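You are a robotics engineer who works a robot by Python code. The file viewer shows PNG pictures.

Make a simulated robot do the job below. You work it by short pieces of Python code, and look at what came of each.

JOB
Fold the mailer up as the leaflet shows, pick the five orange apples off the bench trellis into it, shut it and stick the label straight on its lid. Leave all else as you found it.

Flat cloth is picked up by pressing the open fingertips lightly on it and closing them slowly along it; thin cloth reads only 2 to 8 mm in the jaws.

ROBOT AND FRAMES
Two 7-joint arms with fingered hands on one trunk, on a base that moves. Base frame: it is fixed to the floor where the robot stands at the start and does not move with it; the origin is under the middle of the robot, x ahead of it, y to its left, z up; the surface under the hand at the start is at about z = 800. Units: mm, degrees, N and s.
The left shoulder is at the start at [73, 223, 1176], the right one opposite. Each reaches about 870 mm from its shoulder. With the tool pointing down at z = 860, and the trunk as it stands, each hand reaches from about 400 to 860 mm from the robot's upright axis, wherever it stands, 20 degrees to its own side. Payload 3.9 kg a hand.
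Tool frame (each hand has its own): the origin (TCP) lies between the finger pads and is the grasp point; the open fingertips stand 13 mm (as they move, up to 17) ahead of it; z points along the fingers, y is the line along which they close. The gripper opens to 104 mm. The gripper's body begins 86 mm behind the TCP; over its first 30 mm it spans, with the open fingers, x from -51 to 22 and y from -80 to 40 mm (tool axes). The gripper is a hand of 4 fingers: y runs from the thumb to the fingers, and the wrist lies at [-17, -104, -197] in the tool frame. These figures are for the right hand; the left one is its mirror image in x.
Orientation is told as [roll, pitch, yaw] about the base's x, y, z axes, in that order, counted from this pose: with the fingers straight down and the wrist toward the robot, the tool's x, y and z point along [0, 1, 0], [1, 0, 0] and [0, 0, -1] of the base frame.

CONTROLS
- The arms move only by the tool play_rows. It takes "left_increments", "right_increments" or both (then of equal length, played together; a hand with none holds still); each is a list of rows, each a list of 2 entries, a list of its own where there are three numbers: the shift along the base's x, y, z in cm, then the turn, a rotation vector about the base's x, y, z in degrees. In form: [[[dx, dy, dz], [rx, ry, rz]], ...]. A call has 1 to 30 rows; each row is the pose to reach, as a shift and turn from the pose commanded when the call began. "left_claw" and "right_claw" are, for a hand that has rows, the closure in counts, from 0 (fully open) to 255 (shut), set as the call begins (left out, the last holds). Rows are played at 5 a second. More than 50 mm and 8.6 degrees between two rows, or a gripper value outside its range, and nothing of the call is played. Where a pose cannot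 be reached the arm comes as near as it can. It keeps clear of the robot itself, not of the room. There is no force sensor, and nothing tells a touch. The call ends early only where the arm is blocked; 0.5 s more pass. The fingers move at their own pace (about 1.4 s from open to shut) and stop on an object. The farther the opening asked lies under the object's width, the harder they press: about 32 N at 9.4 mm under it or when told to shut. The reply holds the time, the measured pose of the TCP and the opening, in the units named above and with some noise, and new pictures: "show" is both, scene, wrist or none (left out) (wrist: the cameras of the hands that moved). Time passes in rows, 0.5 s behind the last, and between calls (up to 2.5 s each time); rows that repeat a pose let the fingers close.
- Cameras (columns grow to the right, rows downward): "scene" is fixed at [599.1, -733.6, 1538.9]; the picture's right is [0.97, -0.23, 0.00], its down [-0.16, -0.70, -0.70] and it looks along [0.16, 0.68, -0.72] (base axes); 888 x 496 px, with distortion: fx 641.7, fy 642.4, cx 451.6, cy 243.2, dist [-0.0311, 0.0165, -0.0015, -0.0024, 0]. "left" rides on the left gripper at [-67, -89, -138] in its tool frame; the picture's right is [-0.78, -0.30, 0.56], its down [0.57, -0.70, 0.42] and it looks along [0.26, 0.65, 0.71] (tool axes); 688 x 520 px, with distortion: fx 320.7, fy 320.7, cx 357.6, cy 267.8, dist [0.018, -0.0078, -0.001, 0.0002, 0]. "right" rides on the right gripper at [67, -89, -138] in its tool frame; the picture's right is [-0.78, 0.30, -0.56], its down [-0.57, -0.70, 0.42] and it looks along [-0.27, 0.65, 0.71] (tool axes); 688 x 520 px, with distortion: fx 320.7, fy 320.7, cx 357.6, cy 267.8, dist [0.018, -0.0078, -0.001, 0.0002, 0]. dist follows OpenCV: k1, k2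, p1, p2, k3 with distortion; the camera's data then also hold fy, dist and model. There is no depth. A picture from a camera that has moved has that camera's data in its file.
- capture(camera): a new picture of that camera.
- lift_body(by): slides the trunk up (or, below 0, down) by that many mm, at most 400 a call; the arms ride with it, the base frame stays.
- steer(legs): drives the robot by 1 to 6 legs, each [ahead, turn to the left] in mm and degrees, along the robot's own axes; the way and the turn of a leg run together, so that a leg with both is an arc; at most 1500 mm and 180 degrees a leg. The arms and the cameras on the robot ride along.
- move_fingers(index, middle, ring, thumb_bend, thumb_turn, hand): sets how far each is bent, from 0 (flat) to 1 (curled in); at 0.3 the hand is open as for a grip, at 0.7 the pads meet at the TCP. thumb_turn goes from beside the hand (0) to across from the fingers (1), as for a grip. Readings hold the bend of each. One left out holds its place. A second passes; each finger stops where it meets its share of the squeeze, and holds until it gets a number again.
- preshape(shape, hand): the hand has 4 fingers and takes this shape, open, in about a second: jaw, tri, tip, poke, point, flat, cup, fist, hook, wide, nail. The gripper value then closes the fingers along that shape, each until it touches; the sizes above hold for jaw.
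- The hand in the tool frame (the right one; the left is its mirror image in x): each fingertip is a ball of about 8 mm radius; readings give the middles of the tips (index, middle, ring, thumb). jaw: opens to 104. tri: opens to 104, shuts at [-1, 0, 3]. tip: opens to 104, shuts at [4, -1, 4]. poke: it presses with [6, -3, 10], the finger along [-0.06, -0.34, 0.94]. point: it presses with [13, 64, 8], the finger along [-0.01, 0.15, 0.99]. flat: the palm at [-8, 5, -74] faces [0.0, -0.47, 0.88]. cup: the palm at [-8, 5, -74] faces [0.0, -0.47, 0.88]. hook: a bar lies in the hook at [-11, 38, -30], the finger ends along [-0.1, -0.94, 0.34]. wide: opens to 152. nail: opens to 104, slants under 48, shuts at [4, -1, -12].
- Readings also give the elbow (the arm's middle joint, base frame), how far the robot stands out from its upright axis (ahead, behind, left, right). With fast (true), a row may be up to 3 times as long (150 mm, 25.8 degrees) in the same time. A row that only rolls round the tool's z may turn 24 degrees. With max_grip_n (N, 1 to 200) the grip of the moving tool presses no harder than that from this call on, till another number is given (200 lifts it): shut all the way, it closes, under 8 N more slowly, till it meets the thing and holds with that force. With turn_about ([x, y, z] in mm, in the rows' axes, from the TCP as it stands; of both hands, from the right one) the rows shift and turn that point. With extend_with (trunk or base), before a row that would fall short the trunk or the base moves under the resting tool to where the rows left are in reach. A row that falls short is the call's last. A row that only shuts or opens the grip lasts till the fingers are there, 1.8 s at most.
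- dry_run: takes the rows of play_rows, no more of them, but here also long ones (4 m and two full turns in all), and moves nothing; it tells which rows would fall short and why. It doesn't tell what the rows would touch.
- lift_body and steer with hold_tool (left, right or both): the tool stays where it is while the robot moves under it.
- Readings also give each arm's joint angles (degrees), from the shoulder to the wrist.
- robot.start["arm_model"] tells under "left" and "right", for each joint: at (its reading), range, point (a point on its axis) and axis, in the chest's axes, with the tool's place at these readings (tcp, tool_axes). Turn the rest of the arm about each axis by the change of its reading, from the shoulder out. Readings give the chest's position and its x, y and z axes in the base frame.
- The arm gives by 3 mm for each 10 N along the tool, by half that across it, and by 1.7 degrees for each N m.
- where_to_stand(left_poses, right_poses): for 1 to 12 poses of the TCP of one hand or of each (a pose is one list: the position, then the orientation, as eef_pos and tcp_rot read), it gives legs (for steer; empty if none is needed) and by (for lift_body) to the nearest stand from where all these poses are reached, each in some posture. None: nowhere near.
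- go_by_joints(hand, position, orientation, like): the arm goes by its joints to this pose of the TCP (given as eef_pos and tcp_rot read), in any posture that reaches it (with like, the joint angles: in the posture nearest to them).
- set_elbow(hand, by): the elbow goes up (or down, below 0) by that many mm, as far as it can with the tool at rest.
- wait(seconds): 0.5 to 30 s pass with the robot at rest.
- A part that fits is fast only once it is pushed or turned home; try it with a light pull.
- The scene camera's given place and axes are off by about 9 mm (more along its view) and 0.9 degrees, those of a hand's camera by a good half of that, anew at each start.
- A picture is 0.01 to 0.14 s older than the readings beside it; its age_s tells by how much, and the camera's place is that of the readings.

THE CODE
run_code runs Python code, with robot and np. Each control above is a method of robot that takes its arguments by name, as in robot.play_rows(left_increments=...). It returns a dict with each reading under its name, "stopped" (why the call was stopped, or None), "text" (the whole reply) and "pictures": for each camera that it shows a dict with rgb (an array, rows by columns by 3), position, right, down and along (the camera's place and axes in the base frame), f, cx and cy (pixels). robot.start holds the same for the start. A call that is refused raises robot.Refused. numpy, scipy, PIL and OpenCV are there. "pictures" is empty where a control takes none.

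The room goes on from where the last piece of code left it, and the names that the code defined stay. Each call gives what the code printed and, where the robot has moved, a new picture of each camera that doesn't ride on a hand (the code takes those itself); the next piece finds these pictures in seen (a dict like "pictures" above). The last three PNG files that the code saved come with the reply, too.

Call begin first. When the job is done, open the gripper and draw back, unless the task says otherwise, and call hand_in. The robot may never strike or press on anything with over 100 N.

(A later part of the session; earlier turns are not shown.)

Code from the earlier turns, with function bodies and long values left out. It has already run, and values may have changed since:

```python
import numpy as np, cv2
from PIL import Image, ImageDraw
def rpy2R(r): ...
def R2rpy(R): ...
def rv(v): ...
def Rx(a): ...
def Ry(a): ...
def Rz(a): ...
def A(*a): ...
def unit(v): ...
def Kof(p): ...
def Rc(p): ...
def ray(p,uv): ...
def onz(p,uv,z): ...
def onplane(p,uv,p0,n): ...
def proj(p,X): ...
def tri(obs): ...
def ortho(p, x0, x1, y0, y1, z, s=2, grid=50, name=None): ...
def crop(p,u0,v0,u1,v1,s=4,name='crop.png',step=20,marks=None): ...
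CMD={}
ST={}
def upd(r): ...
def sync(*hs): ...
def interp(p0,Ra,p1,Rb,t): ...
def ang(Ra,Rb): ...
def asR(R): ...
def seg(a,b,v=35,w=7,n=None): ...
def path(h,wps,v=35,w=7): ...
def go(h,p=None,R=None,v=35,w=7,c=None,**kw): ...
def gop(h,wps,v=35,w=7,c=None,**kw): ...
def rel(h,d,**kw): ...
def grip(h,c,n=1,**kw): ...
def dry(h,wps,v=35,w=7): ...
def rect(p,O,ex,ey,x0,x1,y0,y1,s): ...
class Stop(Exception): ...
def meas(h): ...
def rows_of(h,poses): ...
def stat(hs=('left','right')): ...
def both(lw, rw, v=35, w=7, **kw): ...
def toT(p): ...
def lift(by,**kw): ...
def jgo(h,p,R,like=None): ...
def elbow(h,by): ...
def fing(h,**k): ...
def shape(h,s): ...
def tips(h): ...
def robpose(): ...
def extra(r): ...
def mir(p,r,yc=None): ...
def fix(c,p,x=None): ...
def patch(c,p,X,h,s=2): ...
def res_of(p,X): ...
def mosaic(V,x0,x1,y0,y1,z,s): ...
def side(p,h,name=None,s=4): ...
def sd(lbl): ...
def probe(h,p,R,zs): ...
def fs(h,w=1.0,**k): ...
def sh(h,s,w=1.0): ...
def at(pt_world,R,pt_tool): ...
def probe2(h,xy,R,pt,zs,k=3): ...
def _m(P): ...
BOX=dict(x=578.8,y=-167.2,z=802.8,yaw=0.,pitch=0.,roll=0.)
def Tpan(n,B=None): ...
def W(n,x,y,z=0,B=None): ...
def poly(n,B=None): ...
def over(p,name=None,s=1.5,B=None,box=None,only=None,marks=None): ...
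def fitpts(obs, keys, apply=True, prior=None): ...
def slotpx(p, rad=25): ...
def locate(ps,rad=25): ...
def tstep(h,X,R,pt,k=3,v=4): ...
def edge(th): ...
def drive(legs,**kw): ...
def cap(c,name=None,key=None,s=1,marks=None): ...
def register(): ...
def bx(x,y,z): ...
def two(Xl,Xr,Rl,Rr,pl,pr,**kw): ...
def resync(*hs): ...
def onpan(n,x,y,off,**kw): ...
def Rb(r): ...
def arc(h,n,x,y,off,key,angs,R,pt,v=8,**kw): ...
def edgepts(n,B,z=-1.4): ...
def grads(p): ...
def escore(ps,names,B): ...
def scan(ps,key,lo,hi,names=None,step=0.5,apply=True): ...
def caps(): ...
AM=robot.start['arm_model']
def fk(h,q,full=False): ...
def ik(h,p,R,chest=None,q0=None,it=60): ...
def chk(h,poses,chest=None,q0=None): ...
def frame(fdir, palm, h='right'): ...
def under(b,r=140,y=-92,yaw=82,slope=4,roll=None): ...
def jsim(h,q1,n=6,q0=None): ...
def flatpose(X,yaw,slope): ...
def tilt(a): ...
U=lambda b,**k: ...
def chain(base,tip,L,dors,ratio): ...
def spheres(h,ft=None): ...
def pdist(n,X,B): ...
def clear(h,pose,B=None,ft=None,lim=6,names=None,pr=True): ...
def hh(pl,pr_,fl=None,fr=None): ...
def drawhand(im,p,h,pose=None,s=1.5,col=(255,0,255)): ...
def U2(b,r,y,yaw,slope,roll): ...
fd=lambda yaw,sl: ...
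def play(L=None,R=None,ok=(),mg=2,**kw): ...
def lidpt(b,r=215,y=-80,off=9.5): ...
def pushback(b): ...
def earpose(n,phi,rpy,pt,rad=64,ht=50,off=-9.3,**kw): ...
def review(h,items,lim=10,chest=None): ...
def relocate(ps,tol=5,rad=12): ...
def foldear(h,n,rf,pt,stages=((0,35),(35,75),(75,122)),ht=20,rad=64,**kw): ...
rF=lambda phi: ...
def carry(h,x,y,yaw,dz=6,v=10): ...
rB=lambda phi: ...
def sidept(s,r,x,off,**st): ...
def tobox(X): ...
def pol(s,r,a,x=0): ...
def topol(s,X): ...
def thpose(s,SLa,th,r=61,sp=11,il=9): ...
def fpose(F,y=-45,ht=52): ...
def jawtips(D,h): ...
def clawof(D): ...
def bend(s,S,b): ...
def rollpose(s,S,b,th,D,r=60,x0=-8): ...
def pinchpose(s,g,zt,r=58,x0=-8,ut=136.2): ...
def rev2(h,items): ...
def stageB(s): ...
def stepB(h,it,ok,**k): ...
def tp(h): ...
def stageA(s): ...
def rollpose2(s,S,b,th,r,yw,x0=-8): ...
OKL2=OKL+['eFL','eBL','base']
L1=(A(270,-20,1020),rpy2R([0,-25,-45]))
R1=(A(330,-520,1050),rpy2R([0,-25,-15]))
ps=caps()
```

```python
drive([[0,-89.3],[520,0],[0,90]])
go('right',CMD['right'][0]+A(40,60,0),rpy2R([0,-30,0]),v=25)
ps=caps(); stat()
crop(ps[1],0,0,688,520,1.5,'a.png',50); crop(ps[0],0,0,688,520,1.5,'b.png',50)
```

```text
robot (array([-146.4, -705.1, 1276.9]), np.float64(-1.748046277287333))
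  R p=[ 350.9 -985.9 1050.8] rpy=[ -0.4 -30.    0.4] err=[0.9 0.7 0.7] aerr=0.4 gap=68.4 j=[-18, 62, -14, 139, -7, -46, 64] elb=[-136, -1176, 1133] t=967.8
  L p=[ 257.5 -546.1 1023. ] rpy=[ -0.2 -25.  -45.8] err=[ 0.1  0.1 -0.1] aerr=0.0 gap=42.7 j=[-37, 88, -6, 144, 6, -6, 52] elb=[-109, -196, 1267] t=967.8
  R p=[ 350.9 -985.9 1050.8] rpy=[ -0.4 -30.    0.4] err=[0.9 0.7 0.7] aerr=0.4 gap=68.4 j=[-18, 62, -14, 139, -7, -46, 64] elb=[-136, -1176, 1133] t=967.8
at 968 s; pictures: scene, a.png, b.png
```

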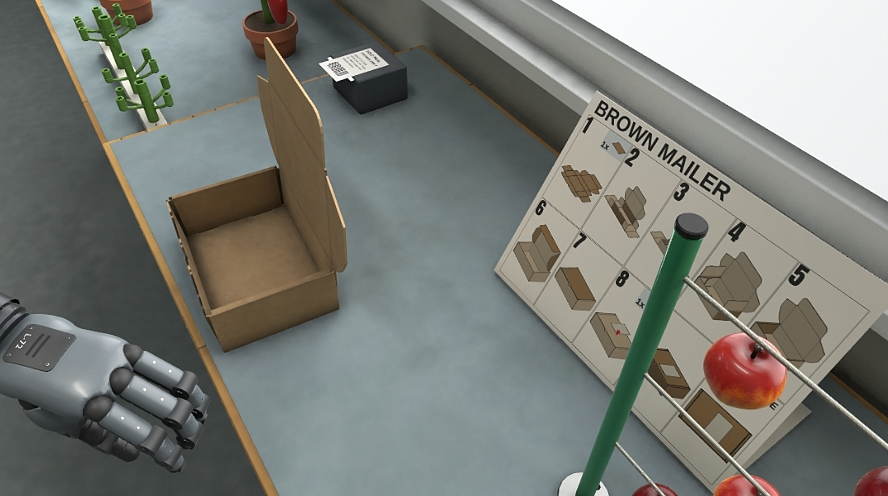

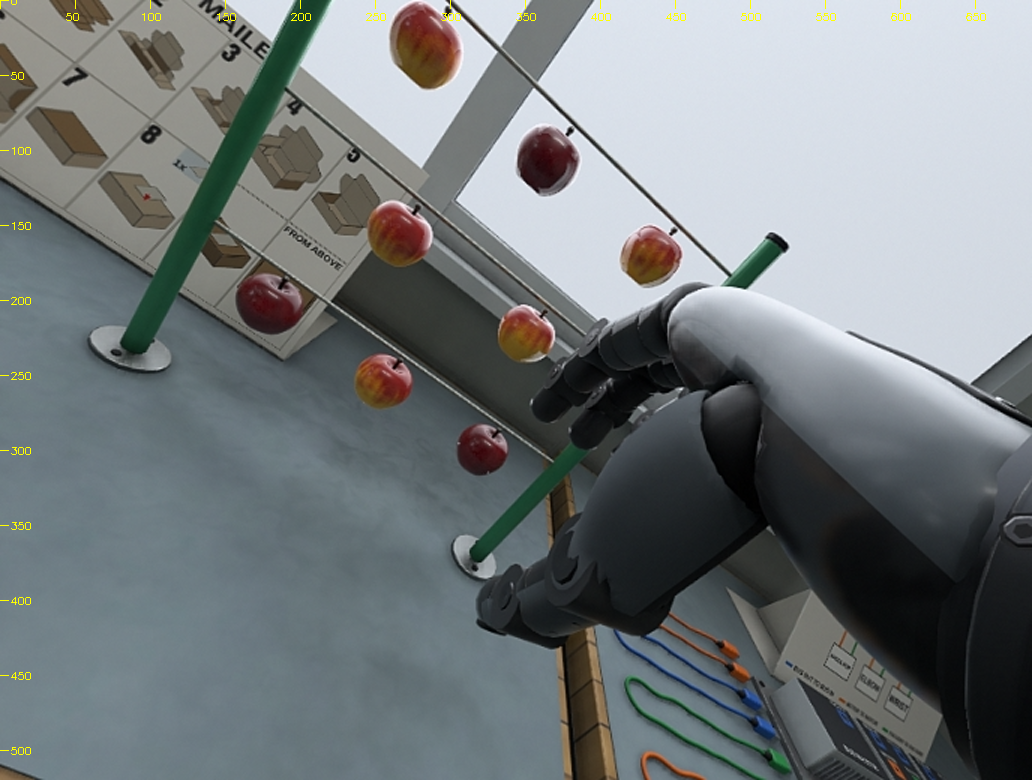

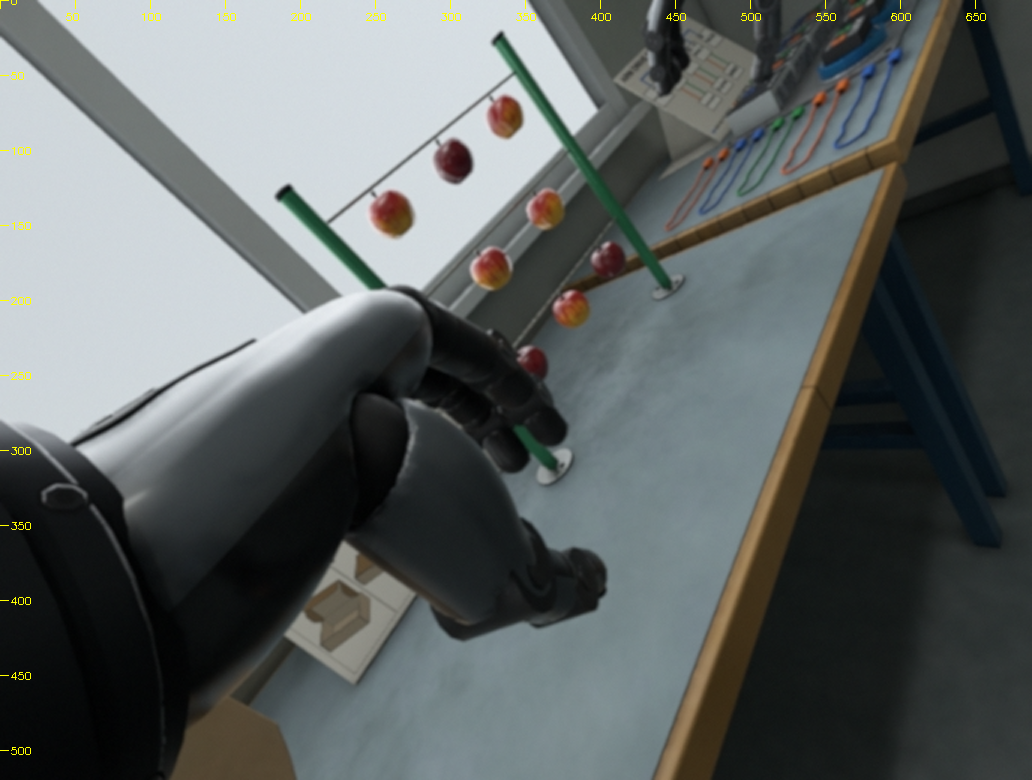

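```python
pl,pr_=ps[0],ps[1]; TREL=ps
obs={'T1':((391,213),(426,44)),'T2':((453,160),(547,159)),'T3':((505,116),(651,255)),'M1':((491,268),(399,233)),'M2':((545,209),(526,332)),'B2':((571,308),(383,381)),'B3':((608,259),(482,449)),'B1':((529,364),(269,303)),
 'footR':((668,287),(476,556)),'footL':((555,466),(131,348)),'topR':((498,37),(778,241)),'sT3':((491,96),(675,229)),'sM1':((474,248),(416,205)),'sT1':((372,191),(450,6))}
AP={}
for k,(a,b) in obs.items():
    X,e=tri([(pl,A(*a)/1.5),(pr_,A(*b)/1.5)]); AP[k]=X; print(k,X,e,'scene',proj(ps[2],X)[0])
def blob(p,X,rad=32):
    im=p['rgb'].astype(int); u=proj(p,X)[0]; m=((im[...,0]-im[...,2]>35)&(im[...,0]>im[...,1]+5)).astype(np.uint8)
    d=np.linalg.norm(X-p['position']); yy,xx=np.mgrid[:m.shape[0],:m.shape[1]]; m=m*(np.hypot(xx-u[0],yy-u[1])<p['f']*rad/d*1.9).astype(np.uint8)
    c=max(cv2.findContours(m,cv2.RETR_EXTERNAL,cv2.CHAIN_APPROX_NONE)[0],key=cv2.contourArea); c=cv2.convexHull(c)[:,0]
    D=np.array([ray(p,q) for q in c]); ax=unit(np.linalg.lstsq(D,np.ones(len(D)),rcond=None)[0]); a=np.arccos(D@ax)
    return ax,np.sin(a.mean())*d,np.sin(a.min())*d,np.sin(a.max())*d
for k in ('T1','T3','M1','M2','B2'):
    print(k,[np.round(blob(p,AP[k])[1:],1) for p in (pl,pr_)])
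print(tri([(pr_,A(426,44)/1.5),(ps[2],A(745,371))]))
crop(pr_,140,0,480,330,3,'a.png',20); crop(ps[2],660,250,888,496,4,'b.png',20)
```

```text
T1 [ 622.8 -797.5 1158.7] [0.5, 0.8] scene [742.1 370. ]
T2 [ 622.  -912.7 1158.2] [0.4, 0.5] scene [899.8 512.1]
T3 [  622.8 -1028.4  1158.1] [0.7, 1.1] scene [1139.   720.6]
M1 [ 623.5 -852.8 1037.8] [0.2, 0.3] scene [746.1 508.6]
M2 [ 625.5 -988.3 1038.1] [0.5, 0.7] scene [916.3 680. ]
B2 [ 623.6 -913.2  918.2] [0.2, 0.3] scene [753.9 623.7]
B3 [  624.7 -1029.5   917.7] [0.2, 0.2] scene [882. 769.]
B1 [ 620.9 -798.3  919.2] [0.1, 0.2] scene [654.3 512.6]
footR [  629.4 -1108.4   800. ] [0.4, 0.6] scene [905.4 888.1]
footL [ 622.4 -722.8  803.2] [0.4, 0.7] scene [582.3 497. ]
topR [  623.4 -1104.3  1234.6] [0.8, 1.1] scene [-10000. -10000.]
sT3 [  622.9 -1029.2  1186.1] [0.6, 0.8] scene [1194.9  714. ]
sM1 [ 621.6 -851.9 1067.2] [1.0, 1.5] scene [757.4 492.8]
sT1 [ 622.5 -798.2 1187.4] [0.8, 1.3] scene [757.8 346.2]
T1 [array([21.9, 19.8, 23.5]), array([23.6, 22.2, 24.7])]
T3 [array([22. , 20.9, 23.2]), array([22.6, 19.2, 24.4])]
M1 [array([23.1, 20.3, 25.2]), array([24.2, 21.3, 26.1])]
M2 [array([23.7, 22.2, 24.9]), array([24.1, 20.6, 26.1])]
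B2 [array([24.3, 20.8, 27.9]), array([24.9, 22.7, 26.2])]
(array([ 622.9, -798.5, 1159.5]), [1.0, 1.5])
at 968 s; pictures: a.png, b.png
```

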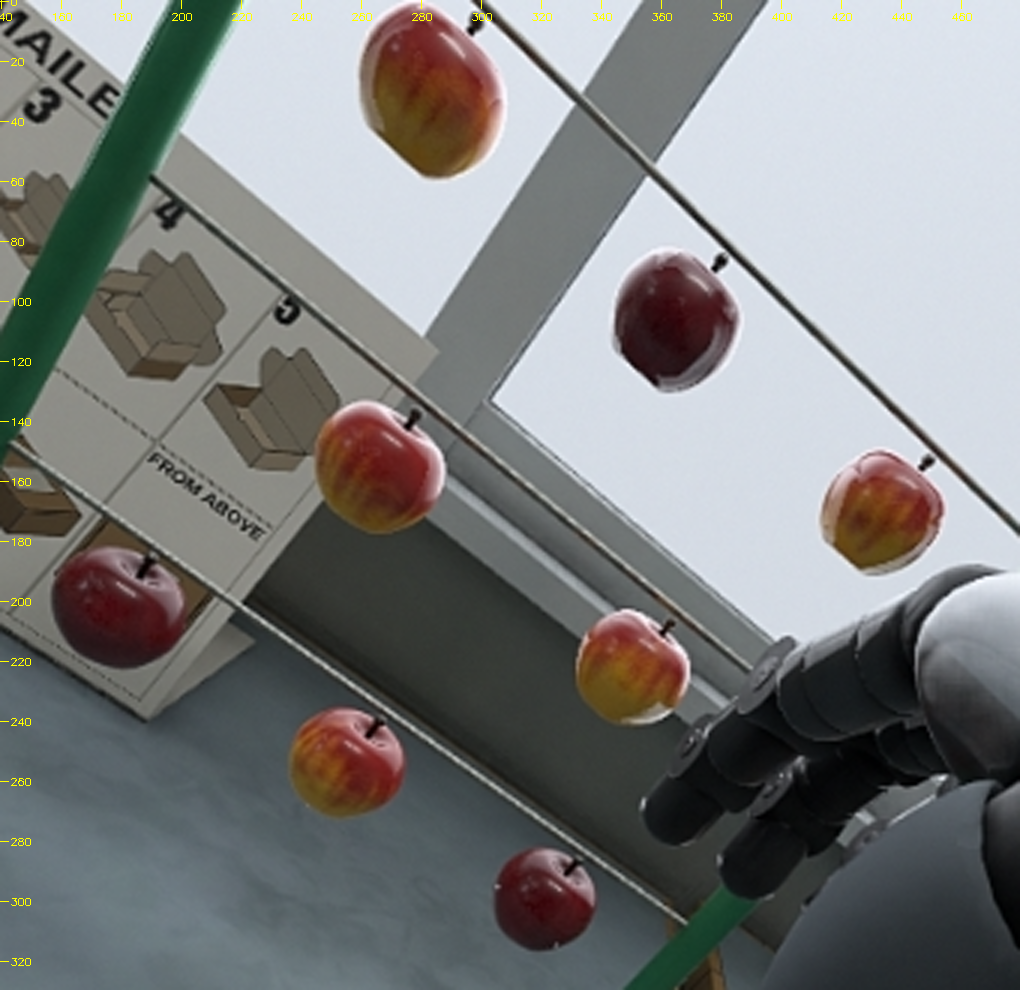

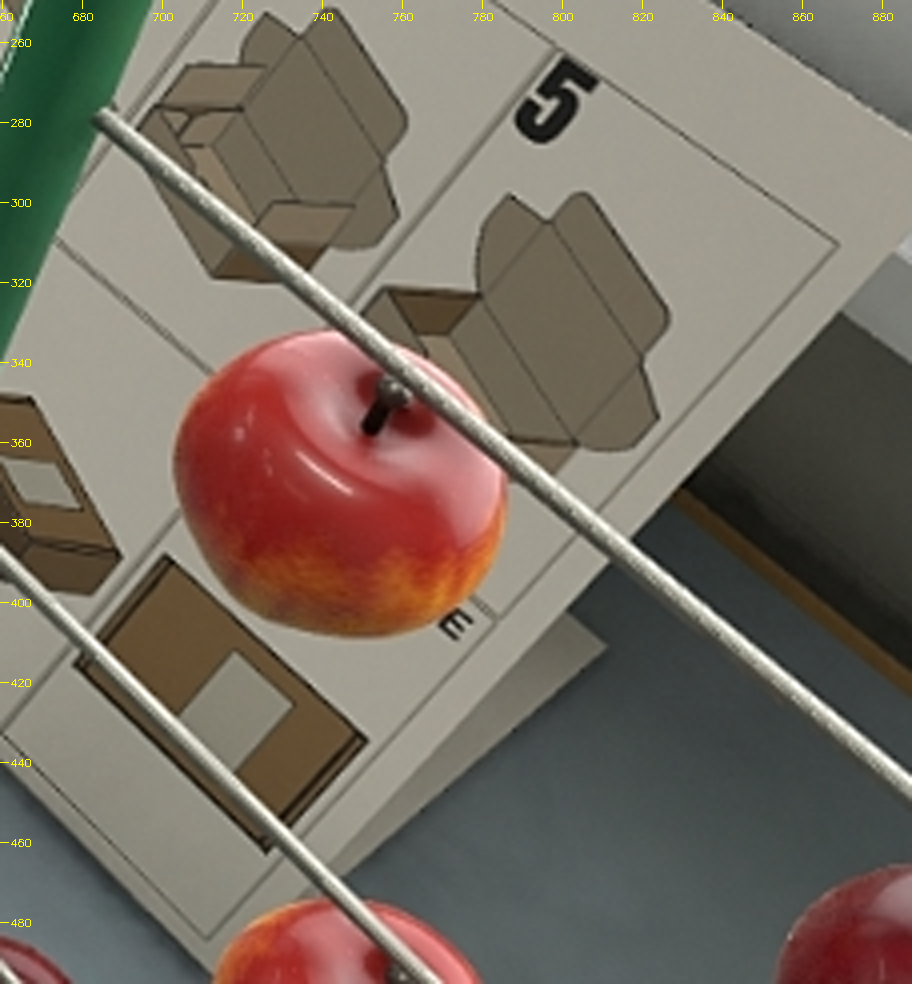

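```python
APL={'T1':A(623,-798,1158.5),'T2':A(623,-913,1158),'T3':A(623,-1028.5,1158),'M1':A(623.5,-853,1038),'M2':A(624.5,-988.5,1038),'B1':A(622,-798,918.5),'B2':A(623.5,-913,918),'B3':A(624.5,-1029.5,918)}
HANG=set(APL)
def segd(X,a,b):
    d=b-a; t=np.clip((X-a)@d/(d@d),0,1); return np.linalg.norm(X-a-t[:,None]*d,axis=1)
def tclear(h,pose,ft=None,skip=(),lim=15):
    C,r,nm=spheres(h,ft); X=pose[0]+C@pose[1].T; o=[]
    def add(d,n): d=d-r; i=d.argmin(); o.append((d[i],n,nm[i]))
    for z in (1193,1073,953): add(segd(X,A(623,-725,z),A(624,-1106,z))-2,f'wire{z}')
    add(segd(X,A(623,-725,800),A(623,-725,1235))-11.5,'postL'); add(segd(X,A(626,-1107,800),A(624,-1105,1235))-11.5,'postR')
    for k in HANG:
        if k not in skip: add(np.linalg.norm(X-APL[k],axis=1)-25,k)
    add(X[:,2]-800,'table')
    return ' '.join(f'{n}:{k}={d:.0f}' for d,n,k in sorted(o) if d<lim)
def Rpick(yaw,dn=0):
    z=Rz(yaw)@Ry(dn)@A(1,0,0); y=Rz(yaw)@A(0,1,0); return np.array([np.cross(y,z),y,z]).T
GP=A(0,0,-4)
def pickposes(k,yaw,rolls=(15,30,45,60),dn=0):
    R=Rpick(yaw,dn); g=at(APL[k],R,GP); piv=APL[k]+A(0,0,29)
    return (g[0]-R[:,2]*80,R),g,[(piv+Ry(a)@(g[0]-piv),Ry(a)@R) for a in rolls]
YW={'T1':2,'M1':-12,'B2':-15,'M2':-20,'T3':-20}
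for chest in ((A(-10,-790,1277),-2.),(A(-10,-790,1277),-12.)):
  print('chest',chest)
  for k,yw in YW.items():
    pre,g,ro=pickposes(k,yw); q=A(30,30,-20,90,0,0,0)
    for nm_,ps_,D in (('pre',pre,82),('g',g,82),('r30',ro[1],62),('r60',ro[3],62)):
        q,e,a,el,wr=ik('left',*ps_,chest,q); print(' ',k,nm_,np.round(q).astype(int),f'e={e:.0f}/{a:.0f}','elb',np.round(el).astype(int),tclear('left',ps_,jawtips(D,'left'),skip=[k]))
  for yw in (0,30,60): chk('left',[(bx(0,0,830),Rb([0,0,yw])),(bx(0,0,950),Rb([0,0,yw]))],chest,A(30,60,0,90,0,-60,0))
```

```text
chest (array([ -10., -790., 1277.]), -2.0)
  T1 pre [ 16 -10 -44 109  93  93 -37] e=0/0 elb [ 162 -646 1012] 
  T1 g [ 30  -8 -35  96 103  91 -32] e=0/0 elb [ 223 -646 1039] postL:mid2=2 wire1193:idx3=14
  T1 r30 [ 35 -16 -25 100 113 105 -63] e=0/0 elb [ 234 -685 1062] wire1193:th2=13
  T1 r60 [ 51 -22  -5  90 110 114 -90] e=46/7 elb [ 271 -721 1119] wire1193:th2=11
  M1 pre [  9  -3 -48 101  99  80 -19] e=0/0 elb [ 132 -611  996] 
  M1 g [ 26  -4 -43  84 108  81 -14] e=0/0 elb [ 208 -628 1026] wire1073:idx2=15
  M1 r30 [ 25 -11 -31  95 127  91 -48] e=0/0 elb [ 202 -657 1032] wire1073:idx2=14
  M1 r60 [ 39 -20 -13  87 135 110 -70] e=0/0 elb [ 241 -703 1078] wire1073:idx2=12
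  B2 pre [ 20  -9 -56  68 101  85   4] e=0/0 elb [ 174 -651 1017] 
  B2 g [ 44 -19 -53  34 113  81  18] e=0/0 elb [ 242 -718 1089] wire953:idx2=15
  B2 r30 [ 31 -14 -38  68 130  82 -26] e=0/0 elb [ 218 -675 1048] wire953:idx2=14
  B2 r60 [ 40 -20 -18  65 143  96 -52] e=0/0 elb [ 241 -707 1080] wire953:idx2=12
  M2 pre [ 28 -11 -56  81 108  87 -13] e=0/0 elb [ 202 -666 1035] 
  M2 g [ 49 -17 -53  54 121  84  -1] e=0/0 elb [ 261 -711 1101] wire1073:idx2=15
  M2 r30 [ 45 -19 -36  69 138  90 -33] e=0/0 elb [ 254 -711 1094] wire1073:idx2=14
  M2 r60 [ 61 -22 -14  57 154 104 -49] e=13/1 elb [ 285 -736 1153] wire1073:idx2=11
  T3 pre [ 41 -16 -53  85 115  94 -25] e=0/0 elb [ 243 -699 1076] 
  T3 g [ 61 -18 -47  60 127  90 -13] e=0/0 elb [ 284 -731 1145] wire1193:idx2=14
  T3 r30 [ 65 -22 -29  64 144  99 -37] e=2/0 elb [ 286 -746 1166] wire1193:idx2=15
  T3 r60 [ 87 -22   0  41 157 108 -49] e=36/3 elb [ 307 -764 1259] wire1193:idx2=13
  l p=[ 444 -189  830] q=[-10  45  19  81  65 -55 -33] e=0/0 elb=[  53 -357 1079] wrist=[ 342 -162 1027]
  l p=[ 444 -189  950] q=[-16  53  28  95  68 -66 -22] e=0/0 elb=[  33 -330 1116] wrist=[ 342 -162 1147]
  l p=[ 444 -189  830] q=[-10  32  22  89  30 -55   6] e=0/0 elb=[  47 -406 1038] wrist=[ 342 -217 1027]
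  l p=[ 444 -189  950] q=[-13  41  27 104  37 -69  12] e=0/0 elb=[  36 -369 1069] wrist=[ 342 -217 1147]
  l p=[ 444 -189  830] q=[ -5  24  21  89   1 -63  41] e=0/0 elb=[  71 -442 1016] wrist=[ 370 -264 1027]
  l p=[ 444 -189  950] q=[ -6  33  24 103  10 -80  41] e=0/0 elb=[  69 -403 1039] wrist=[ 370 -264 1147]
chest (array([ -10., -790., 1277.]), -12.0)
  T1 pre [  9  -7 -38 118  89  92 -39] e=0/0 elb [ 159 -655  999] 
  T1 g [ 21  -5 -27 106  98  89 -36] e=0/0 elb [ 219 -659 1017] postL:mid2=2 wire1193:idx3=14
  T1 r30 [ 28 -14 -18 111 107 103 -68] e=0/0 elb [ 231 -706 1040] wire1193:th2=13
  T1 r60 [ 45 -22   1 102 101 114 -96] e=29/5 elb [ 267 -759 1098] wire1193:th2=11
  M1 pre [  2   0 -41 109  95  79 -21] e=0/0 elb [ 130 -613  989] 
  M1 g [ 16  -1 -35  95 103  79 -18] e=0/0 elb [ 202 -633 1006] wire1073:idx2=15
  M1 r30 [ 17  -9 -24 105 123  90 -52] e=0/0 elb [ 198 -669 1013] wire1073:idx2=14
  M1 r60 [ 31 -19  -7  99 128 111 -77] e=0/0 elb [ 235 -728 1055] wire1073:idx2=12
  B2 pre [ 11  -4 -46  78  95  83   1] e=0/0 elb [ 168 -647  999] 
  B2 g [ 29  -7 -43  58 105  83   8] e=0/0 elb [ 242 -686 1037] wire953:idx2=15
  B2 r30 [ 21  -9 -30  81 124  83 -30] e=0/0 elb [ 212 -677 1020] wire953:idx2=14
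  B2 r60 [ 30 -17 -12  80 137  98 -57] e=0/0 elb [ 234 -719 1048] wire953:idx2=12
  M2 pre [ 19  -6 -48  91 101  85 -16] e=0/0 elb [ 197 -668 1012] 
  M2 g [ 36  -8 -43  71 111  84  -9] e=0/0 elb [ 262 -702 1056] wire1073:idx2=15
  M2 r30 [ 35 -13 -29  83 130  92 -39] e=0/0 elb [ 251 -719 1058] wire1073:idx2=14
  M2 r60 [ 48 -21  -8  75 141 108 -58] e=0/0 elb [ 274 -763 1107] wire1073:idx2=11
  T3 pre [ 31 -11 -46  95 107  93 -31] e=0/0 elb [ 238 -707 1045] 
  T3 g [ 47 -11 -40  76 116  90 -22] e=0/0 elb [ 290 -732 1094] wire1193:idx2=14
  T3 r30 [ 52 -18 -23  79 133 102 -45] e=0/0 elb [ 288 -762 1119] wire1193:idx2=15
  T3 r60 [ 71 -22   2  64 141 114 -59] e=13/2 elb [ 307 -797 1192] wire1193:idx2=13
  l p=[ 444 -189  830] q=[-20  39  36  83  65 -59 -38] e=0/0 elb=[  71 -383 1071] wrist=[ 342 -162 1027]
  l p=[ 444 -189  950] q=[-23  42  46  96  65 -73 -28] e=0/0 elb=[  60 -366 1091] wrist=[ 342 -162 1147]
  l p=[ 444 -189  830] q=[-18  27  37  92  32 -56   0] e=0/0 elb=[  64 -430 1034] wrist=[ 342 -217 1027]
  l p=[ 444 -189  950] q=[-20  32  44 105  37 -72   4] e=0/0 elb=[  61 -405 1053] wrist=[ 342 -217 1147]
  l p=[ 444 -189  830] q=[-13  21  34  92   4 -62  37] e=0/0 elb=[  83 -461 1015] wrist=[ 370 -264 1027]
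  l p=[ 444 -189  950] q=[-15  28  38 106  11 -80  36] e=0/0 elb=[  83 -428 1034] wrist=[ 370 -264 1147]
at 968 s; pictures: none, as the robot has not moved
```

```python
import itertools
rg=np.array(AM['left']['range'])
def marg(q): return np.min(np.minimum(q-rg[:,0],rg[:,1]-q))
def tmin(h,pose,ft,k):
    s=tclear(h,pose,ft,skip=[k],lim=99); return float(s.split()[0].split('=')[1])
def evalpick(k,yw,dn,chest,D=78):
    pre,g,ro=pickposes(k,yw,dn=dn); q=A(30,10,-30,90,90,60,0); m=99;c=99
    for ps_,d in ((pre,D),(g,D),(ro[1],62),(ro[3],62)):
        q,e,a,el,wr=ik('left',*ps_,chest,q,it=40); m=min(m,marg(q)-e-a)
        c=min(c,tmin('left',ps_,jawtips(d,'left'),k))
    return round(m),round(c)
for chest in ((A(-10,-850,1277),-12.),(A(-10,-900,1277),-5.)):
    print(chest)
    for k,yws in (('T1',(0,10,18)),('M1',(-15,-30)),('B2',(-15,-30)),('M2',(-20,-35)),('T3',(-20,-35))):
        print(' ',k,{(yw,dn):evalpick(k,yw,dn,chest) for yw in yws for dn in (-15,0)})
    chk('left',[(bx(0,60,830),Rb([0,0,30])),(bx(0,60,950),Rb([0,0,30]))],chest,A(30,60,0,90,0,-60,0))
```

```text
(array([ -10., -850., 1277.]), -12.0)
  T1 {(0, -15): (7, 2), (0, 0): (-2, 3), (10, -15): (6, 5), (10, 0): (-4, 7), (18, -15): (6, 10), (18, 0): (-7, 9)}
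  M1 {(-15, -15): (11, 15), (-15, 0): (6, 12), (-30, -15): (10, 18), (-30, 0): (6, 11)}
  B2 {(-15, -15): (12, -18), (-15, 0): (8, 12), (-30, -15): (12, -18), (-30, 0): (8, 11)}
  M2 {(-20, -15): (7, 16), (-20, 0): (4, 11), (-35, -15): (7, 19), (-35, 0): (4, 11)}
  T3 {(-20, -15): (2, 17), (-20, 0): (-33, 13), (-35, -15): (4, 20), (-35, 0): (1, 12)}
  l p=[ 450 -129  830] q=[-10  46  37  59  52 -49 -17] e=0/0 elb=[ 130 -427 1089] wrist=[ 348 -157 1027]
  l p=[ 450 -129  950] q=[-15  49  46  76  51 -64  -9] e=0/0 elb=[ 107 -410 1108] wrist=[ 348 -157 1147]
(array([ -10., -900., 1277.]), -5.0)
  T1 {(0, -15): (8, 2), (0, 0): (1, 3), (10, -15): (7, 5), (10, 0): (1, 7), (18, -15): (7, 10), (18, 0): (1, 9)}
  M1 {(-15, -15): (11, 15), (-15, 0): (6, 12), (-30, -15): (9, 18), (-30, 0): (5, 11)}
  B2 {(-15, -15): (13, -18), (-15, 0): (9, 12), (-30, -15): (11, -18), (-30, 0): (7, 11)}
  M2 {(-20, -15): (7, 16), (-20, 0): (3, 11), (-35, -15): (7, 19), (-35, 0): (3, 11)}
  T3 {(-20, -15): (2, 17), (-20, 0): (-31, 13), (-35, -15): (3, 20), (-35, 0): (0, 12)}
  l p=[ 450 -129  830] q=[ 15  57  19  28  65 -44 -34] e=0/0 elb=[ 190 -450 1142] wrist=[ 348 -157 1027]
  l p=[ 450 -129  950] q=[ -2  61  28  59  61 -58 -14] e=0/0 elb=[ 121 -426 1149] wrist=[ 348 -157 1147]
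at 968 s; pictures: none, as the robot has not moved
```

```python
def Rpick(yaw,dn=0,h='left'):
    z=Rz(yaw)@Ry(dn)@A(1,0,0); y=Rz(yaw)@A(0,1 if h=='left' else -1,0); return np.array([np.cross(y,z),y,z]).T
def pickposes(k,yaw,rolls=(15,30,45,60),dn=0,h='right'):
    R=Rpick(yaw,dn,h); g=at(APL[k],R,GP); piv=APL[k]+A(0,0,29)
    return (g[0]-R[:,2]*80,R),g,[(piv+Ry(a)@(g[0]-piv),Ry(a)@R) for a in rolls]
print(AM['right']['range'])
def evalpick(k,yw,dn,chest,D=78,h='right',pr=False):
    pre,g,ro=pickposes(k,yw,dn=dn,h=h); q=A(30,20,-30,90,90,60,0); m=99;c=99
    for ps_,d in ((pre,D),(g,D),(ro[1],62),(ro[3],62)):
        q,e,a,el,wr=ik(h,*ps_,chest,q,it=40); m=min(m,marg(q)-e-a)
        c=min(c,tmin(h,ps_,jawtips(d,h),k))
        if pr: print(np.round(q),np.round(el))
    return round(m),round(c)
for chest in ((A(-40,-620,1277),0.),(A(-40,-560,1277),0.)):
    print(chest)
    for k,yws in (('T1',(0,15)),('M1',(0,15)),('B2',(0,15)),('M2',(0,15)),('T3',(-10,0))):
        print(' ',k,{(yw,dn):evalpick(k,yw,dn,chest) for yw in yws for dn in (-15,0)})
    evalpick('M2',10,0,chest,pr=True)
    for hd in (0,30,50): chk('right',[(bx(0,50,830),Rb([0,0,30]))],(chest[0],hd),A(50,40,-60,90,0,-60,60))
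```

```text
[[-66.0, 170.0], [-23.0, 147.0], [-147.0, 147.0], [2.0, 144.0], [-164.0, 164.0], [-115.0, 115.0], [-172.0, 172.0]]
(array([ -40., -620., 1277.]), 0.0)
  T1 {(0, -15): (11, 9), (0, 0): (7, 8), (15, -15): (9, 14), (15, 0): (6, 12)}
  M1 {(0, -15): (16, 13), (0, 0): (12, 11), (15, -15): (12, 15), (15, 0): (8, 12)}
  B2 {(0, -15): (18, -18), (0, 0): (15, 11), (15, -15): (5, -18), (15, 0): (2, 12)}
  M2 {(0, -15): (16, 13), (0, 0): (14, 10), (15, -15): (-34, 15), (15, 0): (-57, 12)}
  T3 {(-10, -15): (18, 9), (-10, 0): (16, 10), (0, -15): (5, 6), (0, 0): (10, 7)}
[-12.  40.  -4. 118. 137.  45. -12.] [    1. -1026.  1053.]
[  3.  31.  -4. 104. 137.  40. -19.] [  73. -991. 1030.]
[  11.   -6.   28.  111.  163.   55. -103.] [ 113. -825.  998.]
[  34.  -11.   39.  108.  145.   86. -124.] [ 207. -789. 1048.]
  r p=[ 449 -139  830] q=[  77  -22 -137   11   87  -46   78] e=416/30 elb=[ 250 -670 1166] wrist=[ 529 -482 1060]
  r p=[ 449 -139  830] q=[  82  -16 -134   30   85  -42   94] e=32/2 elb=[ 266 -519 1191] wrist=[ 371 -223 1030]
  r p=[ 449 -139  830] q=[ 46  14 -59  58  10 -69  85] e=0/0 elb=[ 336 -539 1092] wrist=[ 361 -198 1027]
(array([ -40., -560., 1277.]), 0.0)
  T1 {(0, -15): (13, 9), (0, 0): (9, 8), (15, -15): (7, 14), (15, 0): (7, 12)}
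  M1 {(0, -15): (16, 13), (0, 0): (13, 11), (15, -15): (3, 15), (15, 0): (-8, 12)}
  B2 {(0, -15): (19, -18), (0, 0): (16, 11), (15, -15): (-4, -18), (15, 0): (-33, 12)}
  M2 {(0, -15): (10, 13), (0, 0): (6, 10), (15, -15): (-50, 15), (15, 0): (-114, 12)}
  T3 {(-10, -15): (15, 9), (-10, 0): (18, 10), (0, -15): (-23, 6), (0, 0): (4, 7)}
[-13.  50.  -2. 113. 141.  42.  -3.] [    1. -1004.  1090.]
[  3.  43.  -6. 100. 141.  39. -10.] [  74. -978. 1066.]
[  17.   -7.   42.  107.  163.   52. -118.] [ 137. -761. 1006.]
[  40.  -10.   51.  105.  146.   82. -133.] [ 230. -734. 1064.]
  r p=[ 449 -139  830] q=[  82  -22 -134   25   81  -42   85] e=277/20 elb=[ 256 -602 1188] wrist=[ 487 -376 1047]
  r p=[ 449 -139  830] q=[ 58  -1 -79  48  21 -61  86] e=0/0 elb=[ 307 -530 1122] wrist=[ 361 -198 1027]
  r p=[ 449 -139  830] q=[ 36  23 -56  76   6 -74  85] e=0/0 elb=[ 356 -543 1068] wrist=[ 361 -198 1027]
at 968 s; pictures: none, as the robot has not moved
```

```python
chest=(A(-40,-620,1277),0.)
for k,yw,dn in (('T1',10,0),('M1',5,0),('B2',5,5),('M2',5,0),('M2',10,10),('T3',-5,0),('T3',0,10)):
    pre,g,ro=pickposes(k,yw,dn=dn); q=A(0,50,-20,110,-40,-45,140); print(k,yw,dn)
    for ps_,d in ((pre,78),(g,78),(ro[1],62),(ro[3],62)):
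        q,e,a,el,wr=ik('right',*ps_,chest,q); print('   ',np.round(q).astype(int),f'{e:.0f}/{a:.0f}',np.round(el).astype(int),tclear('right',ps_,jawtips(d,'right'),skip=[k],lim=12))
```

```text
T1 10 0
    [ -3  -2 -21 114 -73 -50 150] 0/0 [  41 -821  987] 
    [ 11  -4 -16  98 -72 -49 154] 0/0 [ 115 -814 1000] 
    [ 25  -1 -18 107 -42 -86 118] 0/0 [ 177 -818 1025] 
    [  46  -14    2   93  -45 -109   91] 0/0 [ 243 -742 1095] 
M1 5 0
    [ -9   3 -16 100 -89 -46 171] 6/8 [  11 -852  987] 
    [  6   1 -11  84 -88 -45 171] 6/10 [  90 -841  992] 
    [ 11   1 -15  99 -49 -70 129] 0/0 [ 116 -835  999] 
    [ 29  -6  -6  93 -40 -98 100] 0/0 [ 193 -797 1036] wire1073:th2=12
B2 5 5
    [ -9  14 -15  85 -90 -44 171] 18/26 [  13 -907  994] 
    [  6  13 -14  68 -90 -44 171] 19/29 [  93 -897  998] 
    [  6   0  -7  86 -50 -54 132] 0/0 [  92 -838  993] 
    [ 21   2  -5  84 -32 -87 105] 0/0 [ 165 -841 1017] wire953:th2=11
M2 5 0
    [ -9  -2   9 100 -89 -20 171] 5/8 [  11 -837  987] 
    [  5   2   9  85 -89 -24 171] 7/10 [  85 -857  992] 
    [ 10   5   1 101 -36 -59 116] 0/0 [ 110 -867  998] 
    [ 28   2   9  95 -32 -91  88] 0/0 [ 198 -841 1036] wire1073:th2=11
M2 10 10
    [ -7  -3   7 110 -44 -26 125] 0/0 [  21 -830  987] 
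    [  7  -6  13  92 -54 -23 131] 0/0 [  94 -818  994] 
    [ 14   9   2 103 -23 -70 104] 0/0 [ 131 -887 1007] wire1073:idx2=12
    [ 37  -2  19  88 -34 -97  75] 0/0 [ 233 -820 1062] wire1073:idx2=9
T3 -5 0
    [  1  -4   7 113 -64 -39 143] 0/0 [  63 -825  989] 
    [ 16  -4  15  96 -69 -36 146] 0/0 [ 137 -823 1006] postR:mid2=8
    [ 23   6   7 104 -40 -74 107] 0/0 [ 176 -867 1024] 
    [ 45  -3  23  92 -51 -92  74] 0/0 [ 260 -806 1091] wire1193:th2=11
T3 0 10
    [  3   4   6 120 -41 -53 121] 0/0 [  77 -864  991] 
    [ 16   2  10 102 -46 -47 124] 0/0 [ 139 -852 1006] postR:mid2=7
    [ 29   6  11 104 -33 -83  94] 0/0 [ 203 -864 1040] wire1193:th2=12
    [ 57  -7  36  84 -59 -94  63] 0/0 [ 288 -780 1135] wire1193:th2=9
at 968 s; pictures: none, as the robot has not moved
```

```python
go('right',A(290,-985,1000),rpy2R([0,-10,0]),v=25)
drive([[0,40.4],[136,0],[0,-38.7]])
PK={'T1':(10,5),'M1':(10,12),'M2':(10,12),'B2':(10,12),'T3':(-5,5)}
pre,g,ro=pickposes('T1',*PK['T1'][:1],dn=PK['T1'][1])
def tpath(h,wps,ft=None,skip=(),lim=12,v=25):
    P=path(h,wps,v); o=[(i,tclear(h,p_,ft,skip,lim)) for i,p_ in enumerate(P)]; return [x for x in o if x[1]]
pre0=(pre[0]-pre[1][:,2]*30,pre[1])
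print(CMD['right'][0],pre0[0]); print(tpath('right',[pre0],lim=30)); print(dry('right',[pre0,pre,g]+ro)[:300]); print(hh(CMD['left'],pre0))
```

```text
R p=[ 289.7 -983.2  998.7] rpy=[  0.2 -10.   -0. ] err=[-0.3  1.8 -1.3] aerr=0.2 gap=68.4 j=[-17, 93, -21, 143, 8, -46, 84] elb=[-96, -1220, 1284] t=969.1
robot (array([ -39.2, -618.5, 1282.3]), np.float64(0.00415476931549108))
[ 405.3 -883.9 1000.5] [ 519.  -816.3 1167.7]
[]
every row is in reach
right fingertips at the last pose, as now bent (base frame): [[864.0, -576.0, 1164.0], [845.0, -583.0, 1154.0], [826.0, -592.0, 1149.0], [820.0, -506.0, 1172.0]]
L.idx1-R.wrist=246
at 974 s; pictures: scene
```

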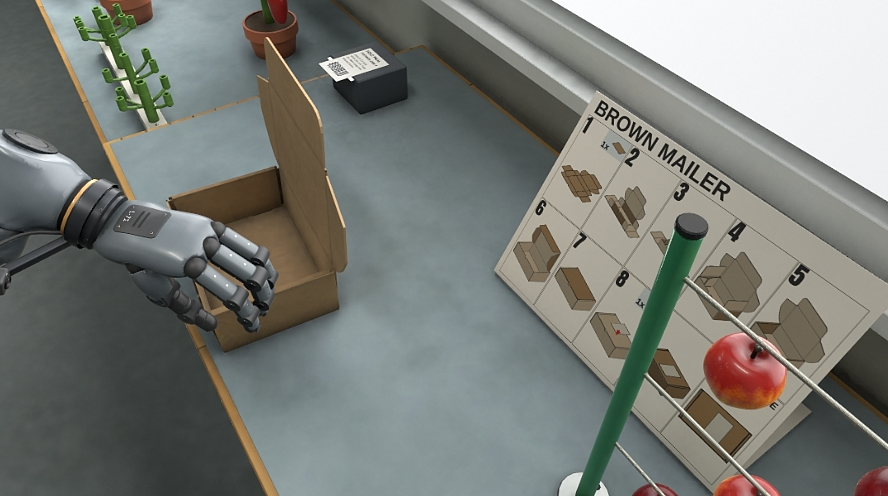

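```python
go('right',*pre0,v=25)
sh('right','tri',1.2); grip('right',100,n=4); print(ST['right_fingertips'],ST['right_finger_gap'])
go('right',*pre,v=15)
ps=caps(); 
def aimpic(p,k,name,s=2):
    im=crop(p,150,80,600,480,s,None,50).copy(); u=proj(p,APL[k])[0]; d=np.linalg.norm(APL[k]-p['position'])
    cv2.circle(im,(int((u[0]-150+.5)*s),int((u[1]-80+.5)*s)),int(24*p['f']/d*s),(0,255,255),1); Image.fromarray(im).save(name)
aimpic(ps[1],'T1','a.png'); crop(ps[0],0,0,688,520,1.5,'b.png',50,marks=np.array(list(APL.values())))
print(tclear('right',g,skip=['T1'],lim=25))
```

```text
R p=[ 519.8 -815.6 1167.9] rpy=[ 85.    0.2 -79.7] err=[0.8 0.8 0.2] aerr=0.4 gap=68.4 j=[-1, 15, -29, 124, -60, -68, 148] elb=[54, -903, 998] t=978.4
tri [0.33, 0.3, 0.95, 0.35, 0.98] [[12.1, 55.5, 4.3], [-10.8, 58.1, 4.3], [-30.3, -7.8, -54.5], [0.2, -61.5, 1.7]]
  R p=[ 519.7 -815.8 1167.9] rpy=[ 84.8   0.1 -79.8] err=[0.7 0.6 0.2] aerr=0.3 gap=61.9 j=[-1, 15, -29, 124, -60, -68, 148] elb=[54, -903, 998] t=982.3
[[10.5, 39.1, 4.6], [-11.5, 40.1, 4.6], [-30.3, -7.8, -54.5], [-0.4, -39.9, 3.2]] 61.9
  R p=[ 549.2 -811.1 1164.2] rpy=[ 84.8   0.1 -79.7] err=[ 0.8  0.1 -0.9] aerr=0.4 gap=62.0 j=[4, 14, -28, 118, -59, -67, 149] elb=[79, -896, 998] t=983.5
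postL:th3=12 wire1193:idx2=13 T2:mid1=24
at 983 s; pictures: scene, a.png, b.png
```

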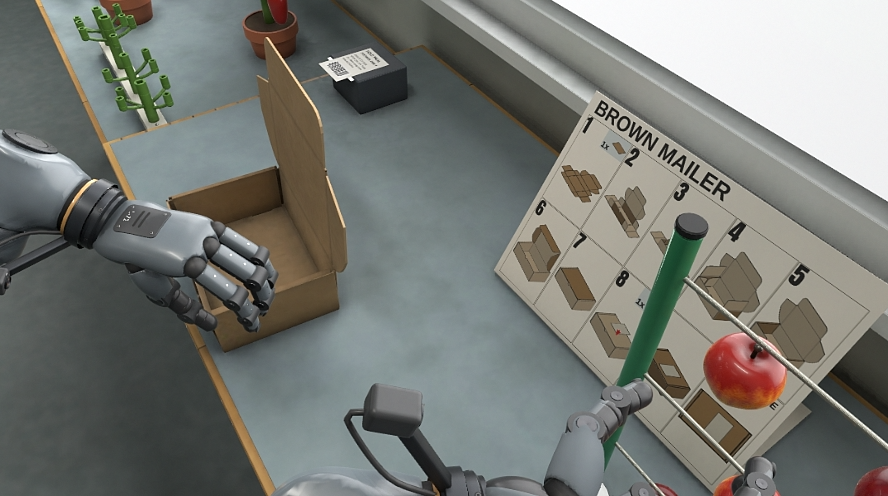

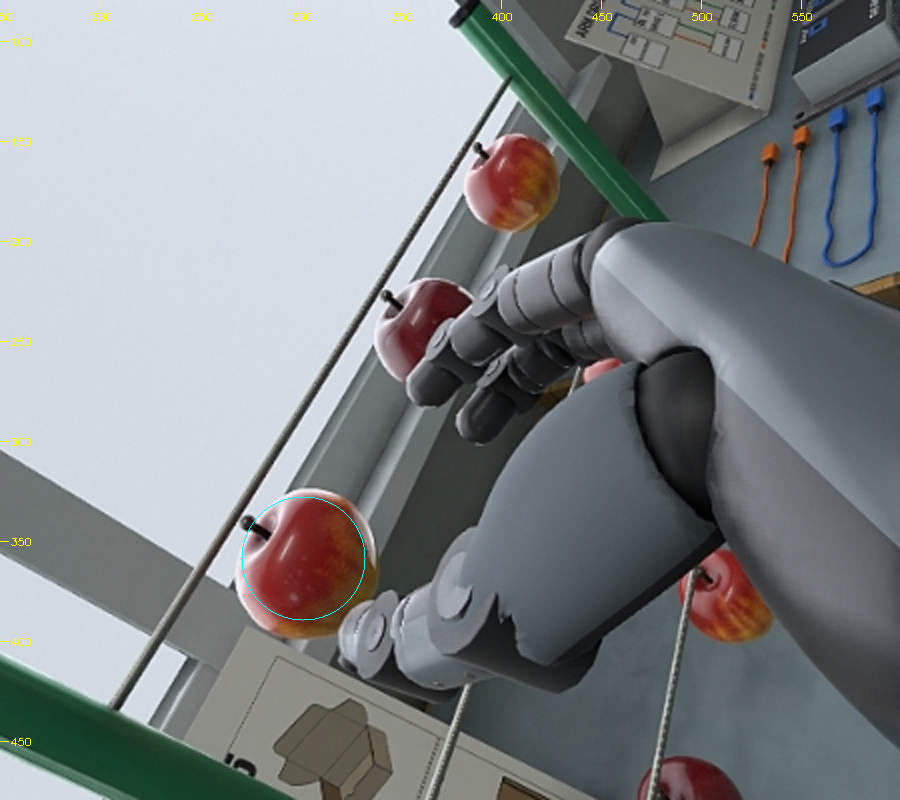

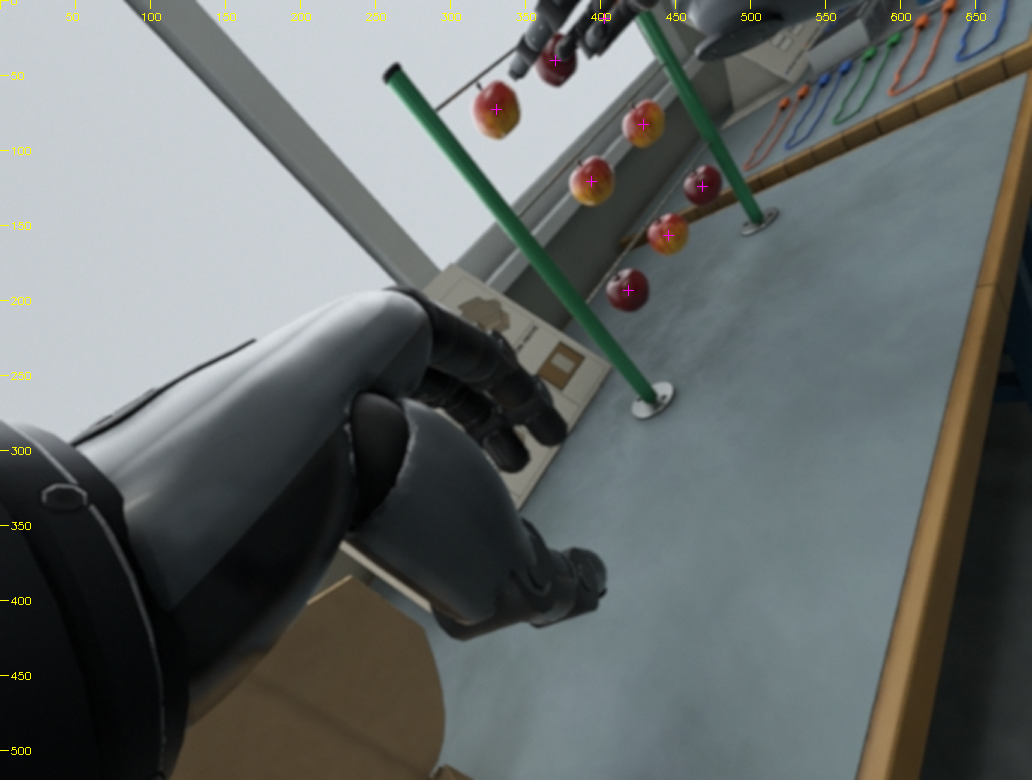

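```python
grip('right',80,n=2,quiet=True)
go('right',*g,v=10)
ps=caps(); aimpic(ps[1],'T1','a.png')
grip('right',255,n=4,max_grip_n=12); print(ST['right_fingertips'])
ps=caps(); aimpic(ps[1],'T1','b.png')
```

```text
R p=[ 627.2 -798.8 1158.2] rpy=[ 84.8   0.1 -79.7] err=[ 0.3 -1.5  0. ] aerr=0.4 gap=69.1 j=[16, 11, -25, 101, -57, -64, 152] elb=[140, -877, 1013] t=986.6
  R p=[ 627.1 -797.9 1156.7] rpy=[ 84.8   0.1 -79.7] err=[ 0.2 -0.6 -1.5] aerr=0.4 gap=0.0 j=[16, 11, -25, 101, -57, -64, 152] elb=[140, -877, 1013] t=991.1
[[6.9, 4.1, 3.8], [-11.1, 1.1, 3.2], [-30.0, -6.6, -58.1], [0.4, -6.3, 2.5]]
at 991 s; pictures: scene, a.png, b.png
```

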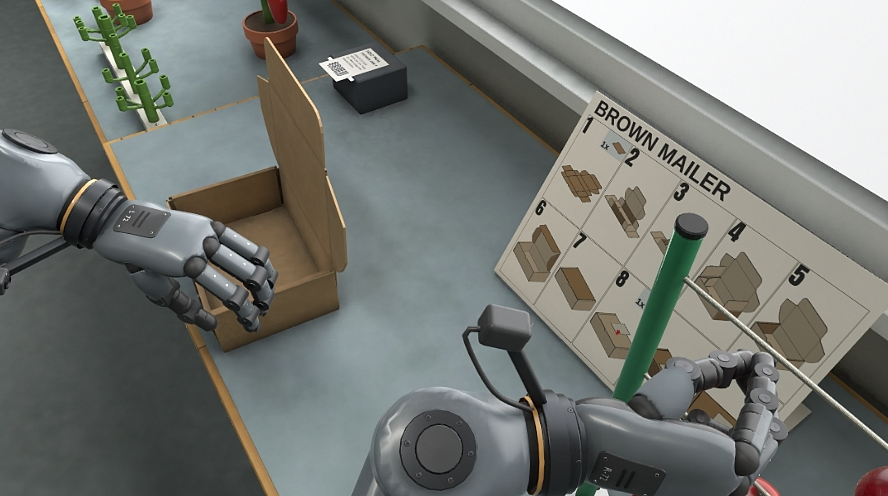

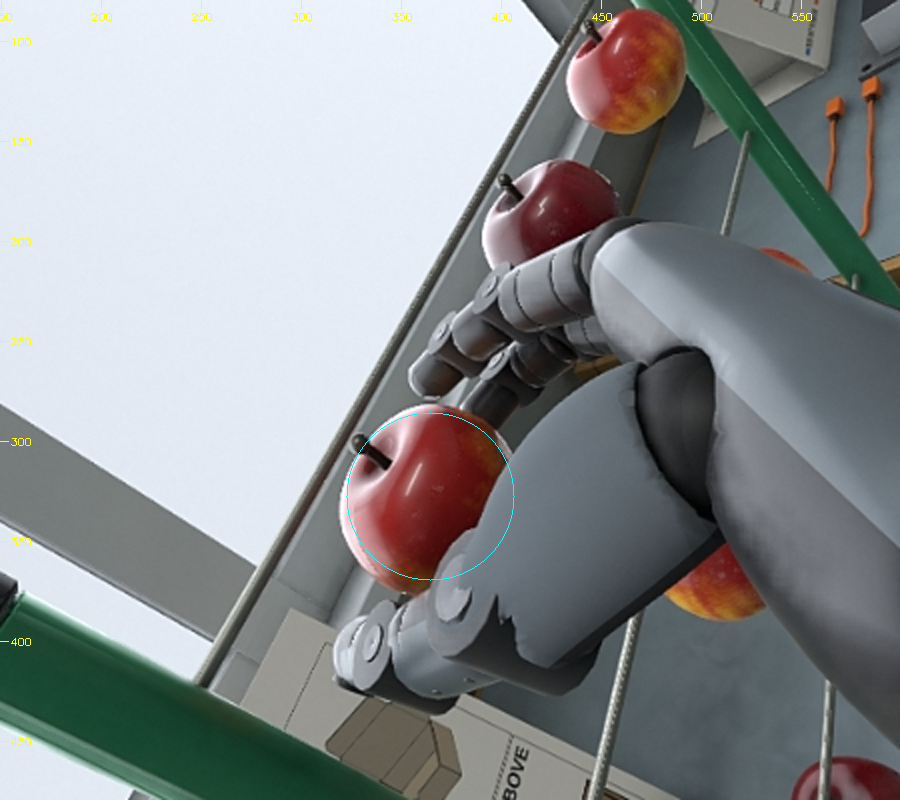

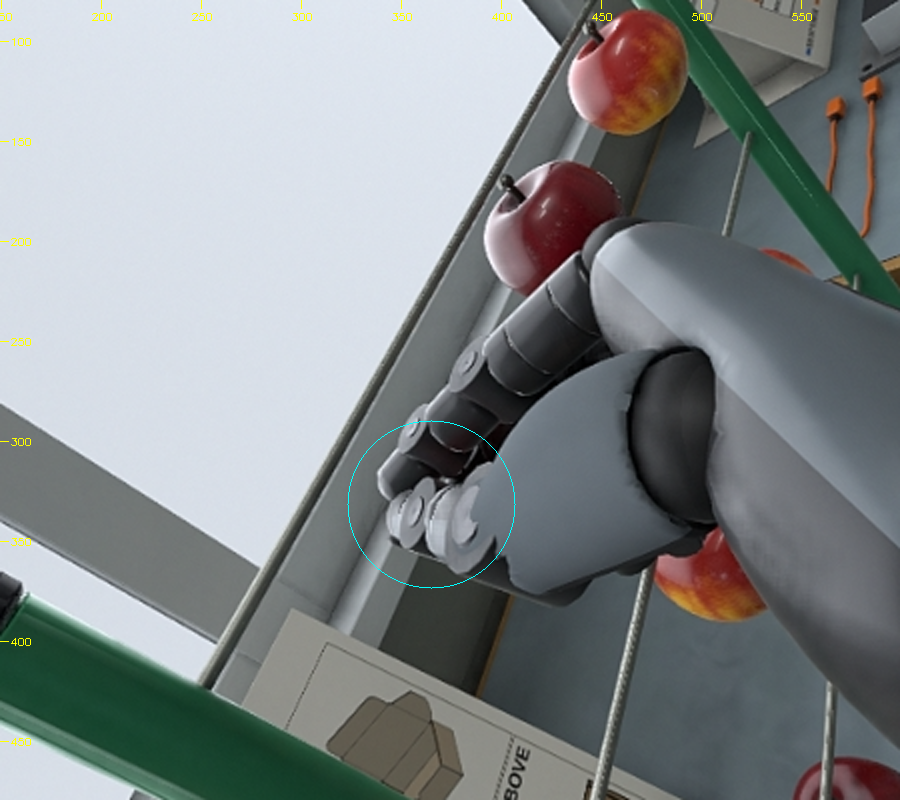

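```python
crop(ps[0],0,0,688,520,1.5,'a.png',50); crop(ps[1],300,200,520,400,5,'b.png',None); crop(ps[2],580,300,888,496,4,'c.png',None); print(ST['right_bend'])
```

```text
[0.71, 0.72, 0.98, 0.71, 1.0]
at 991 s; pictures: a.png, b.png, c.png
```

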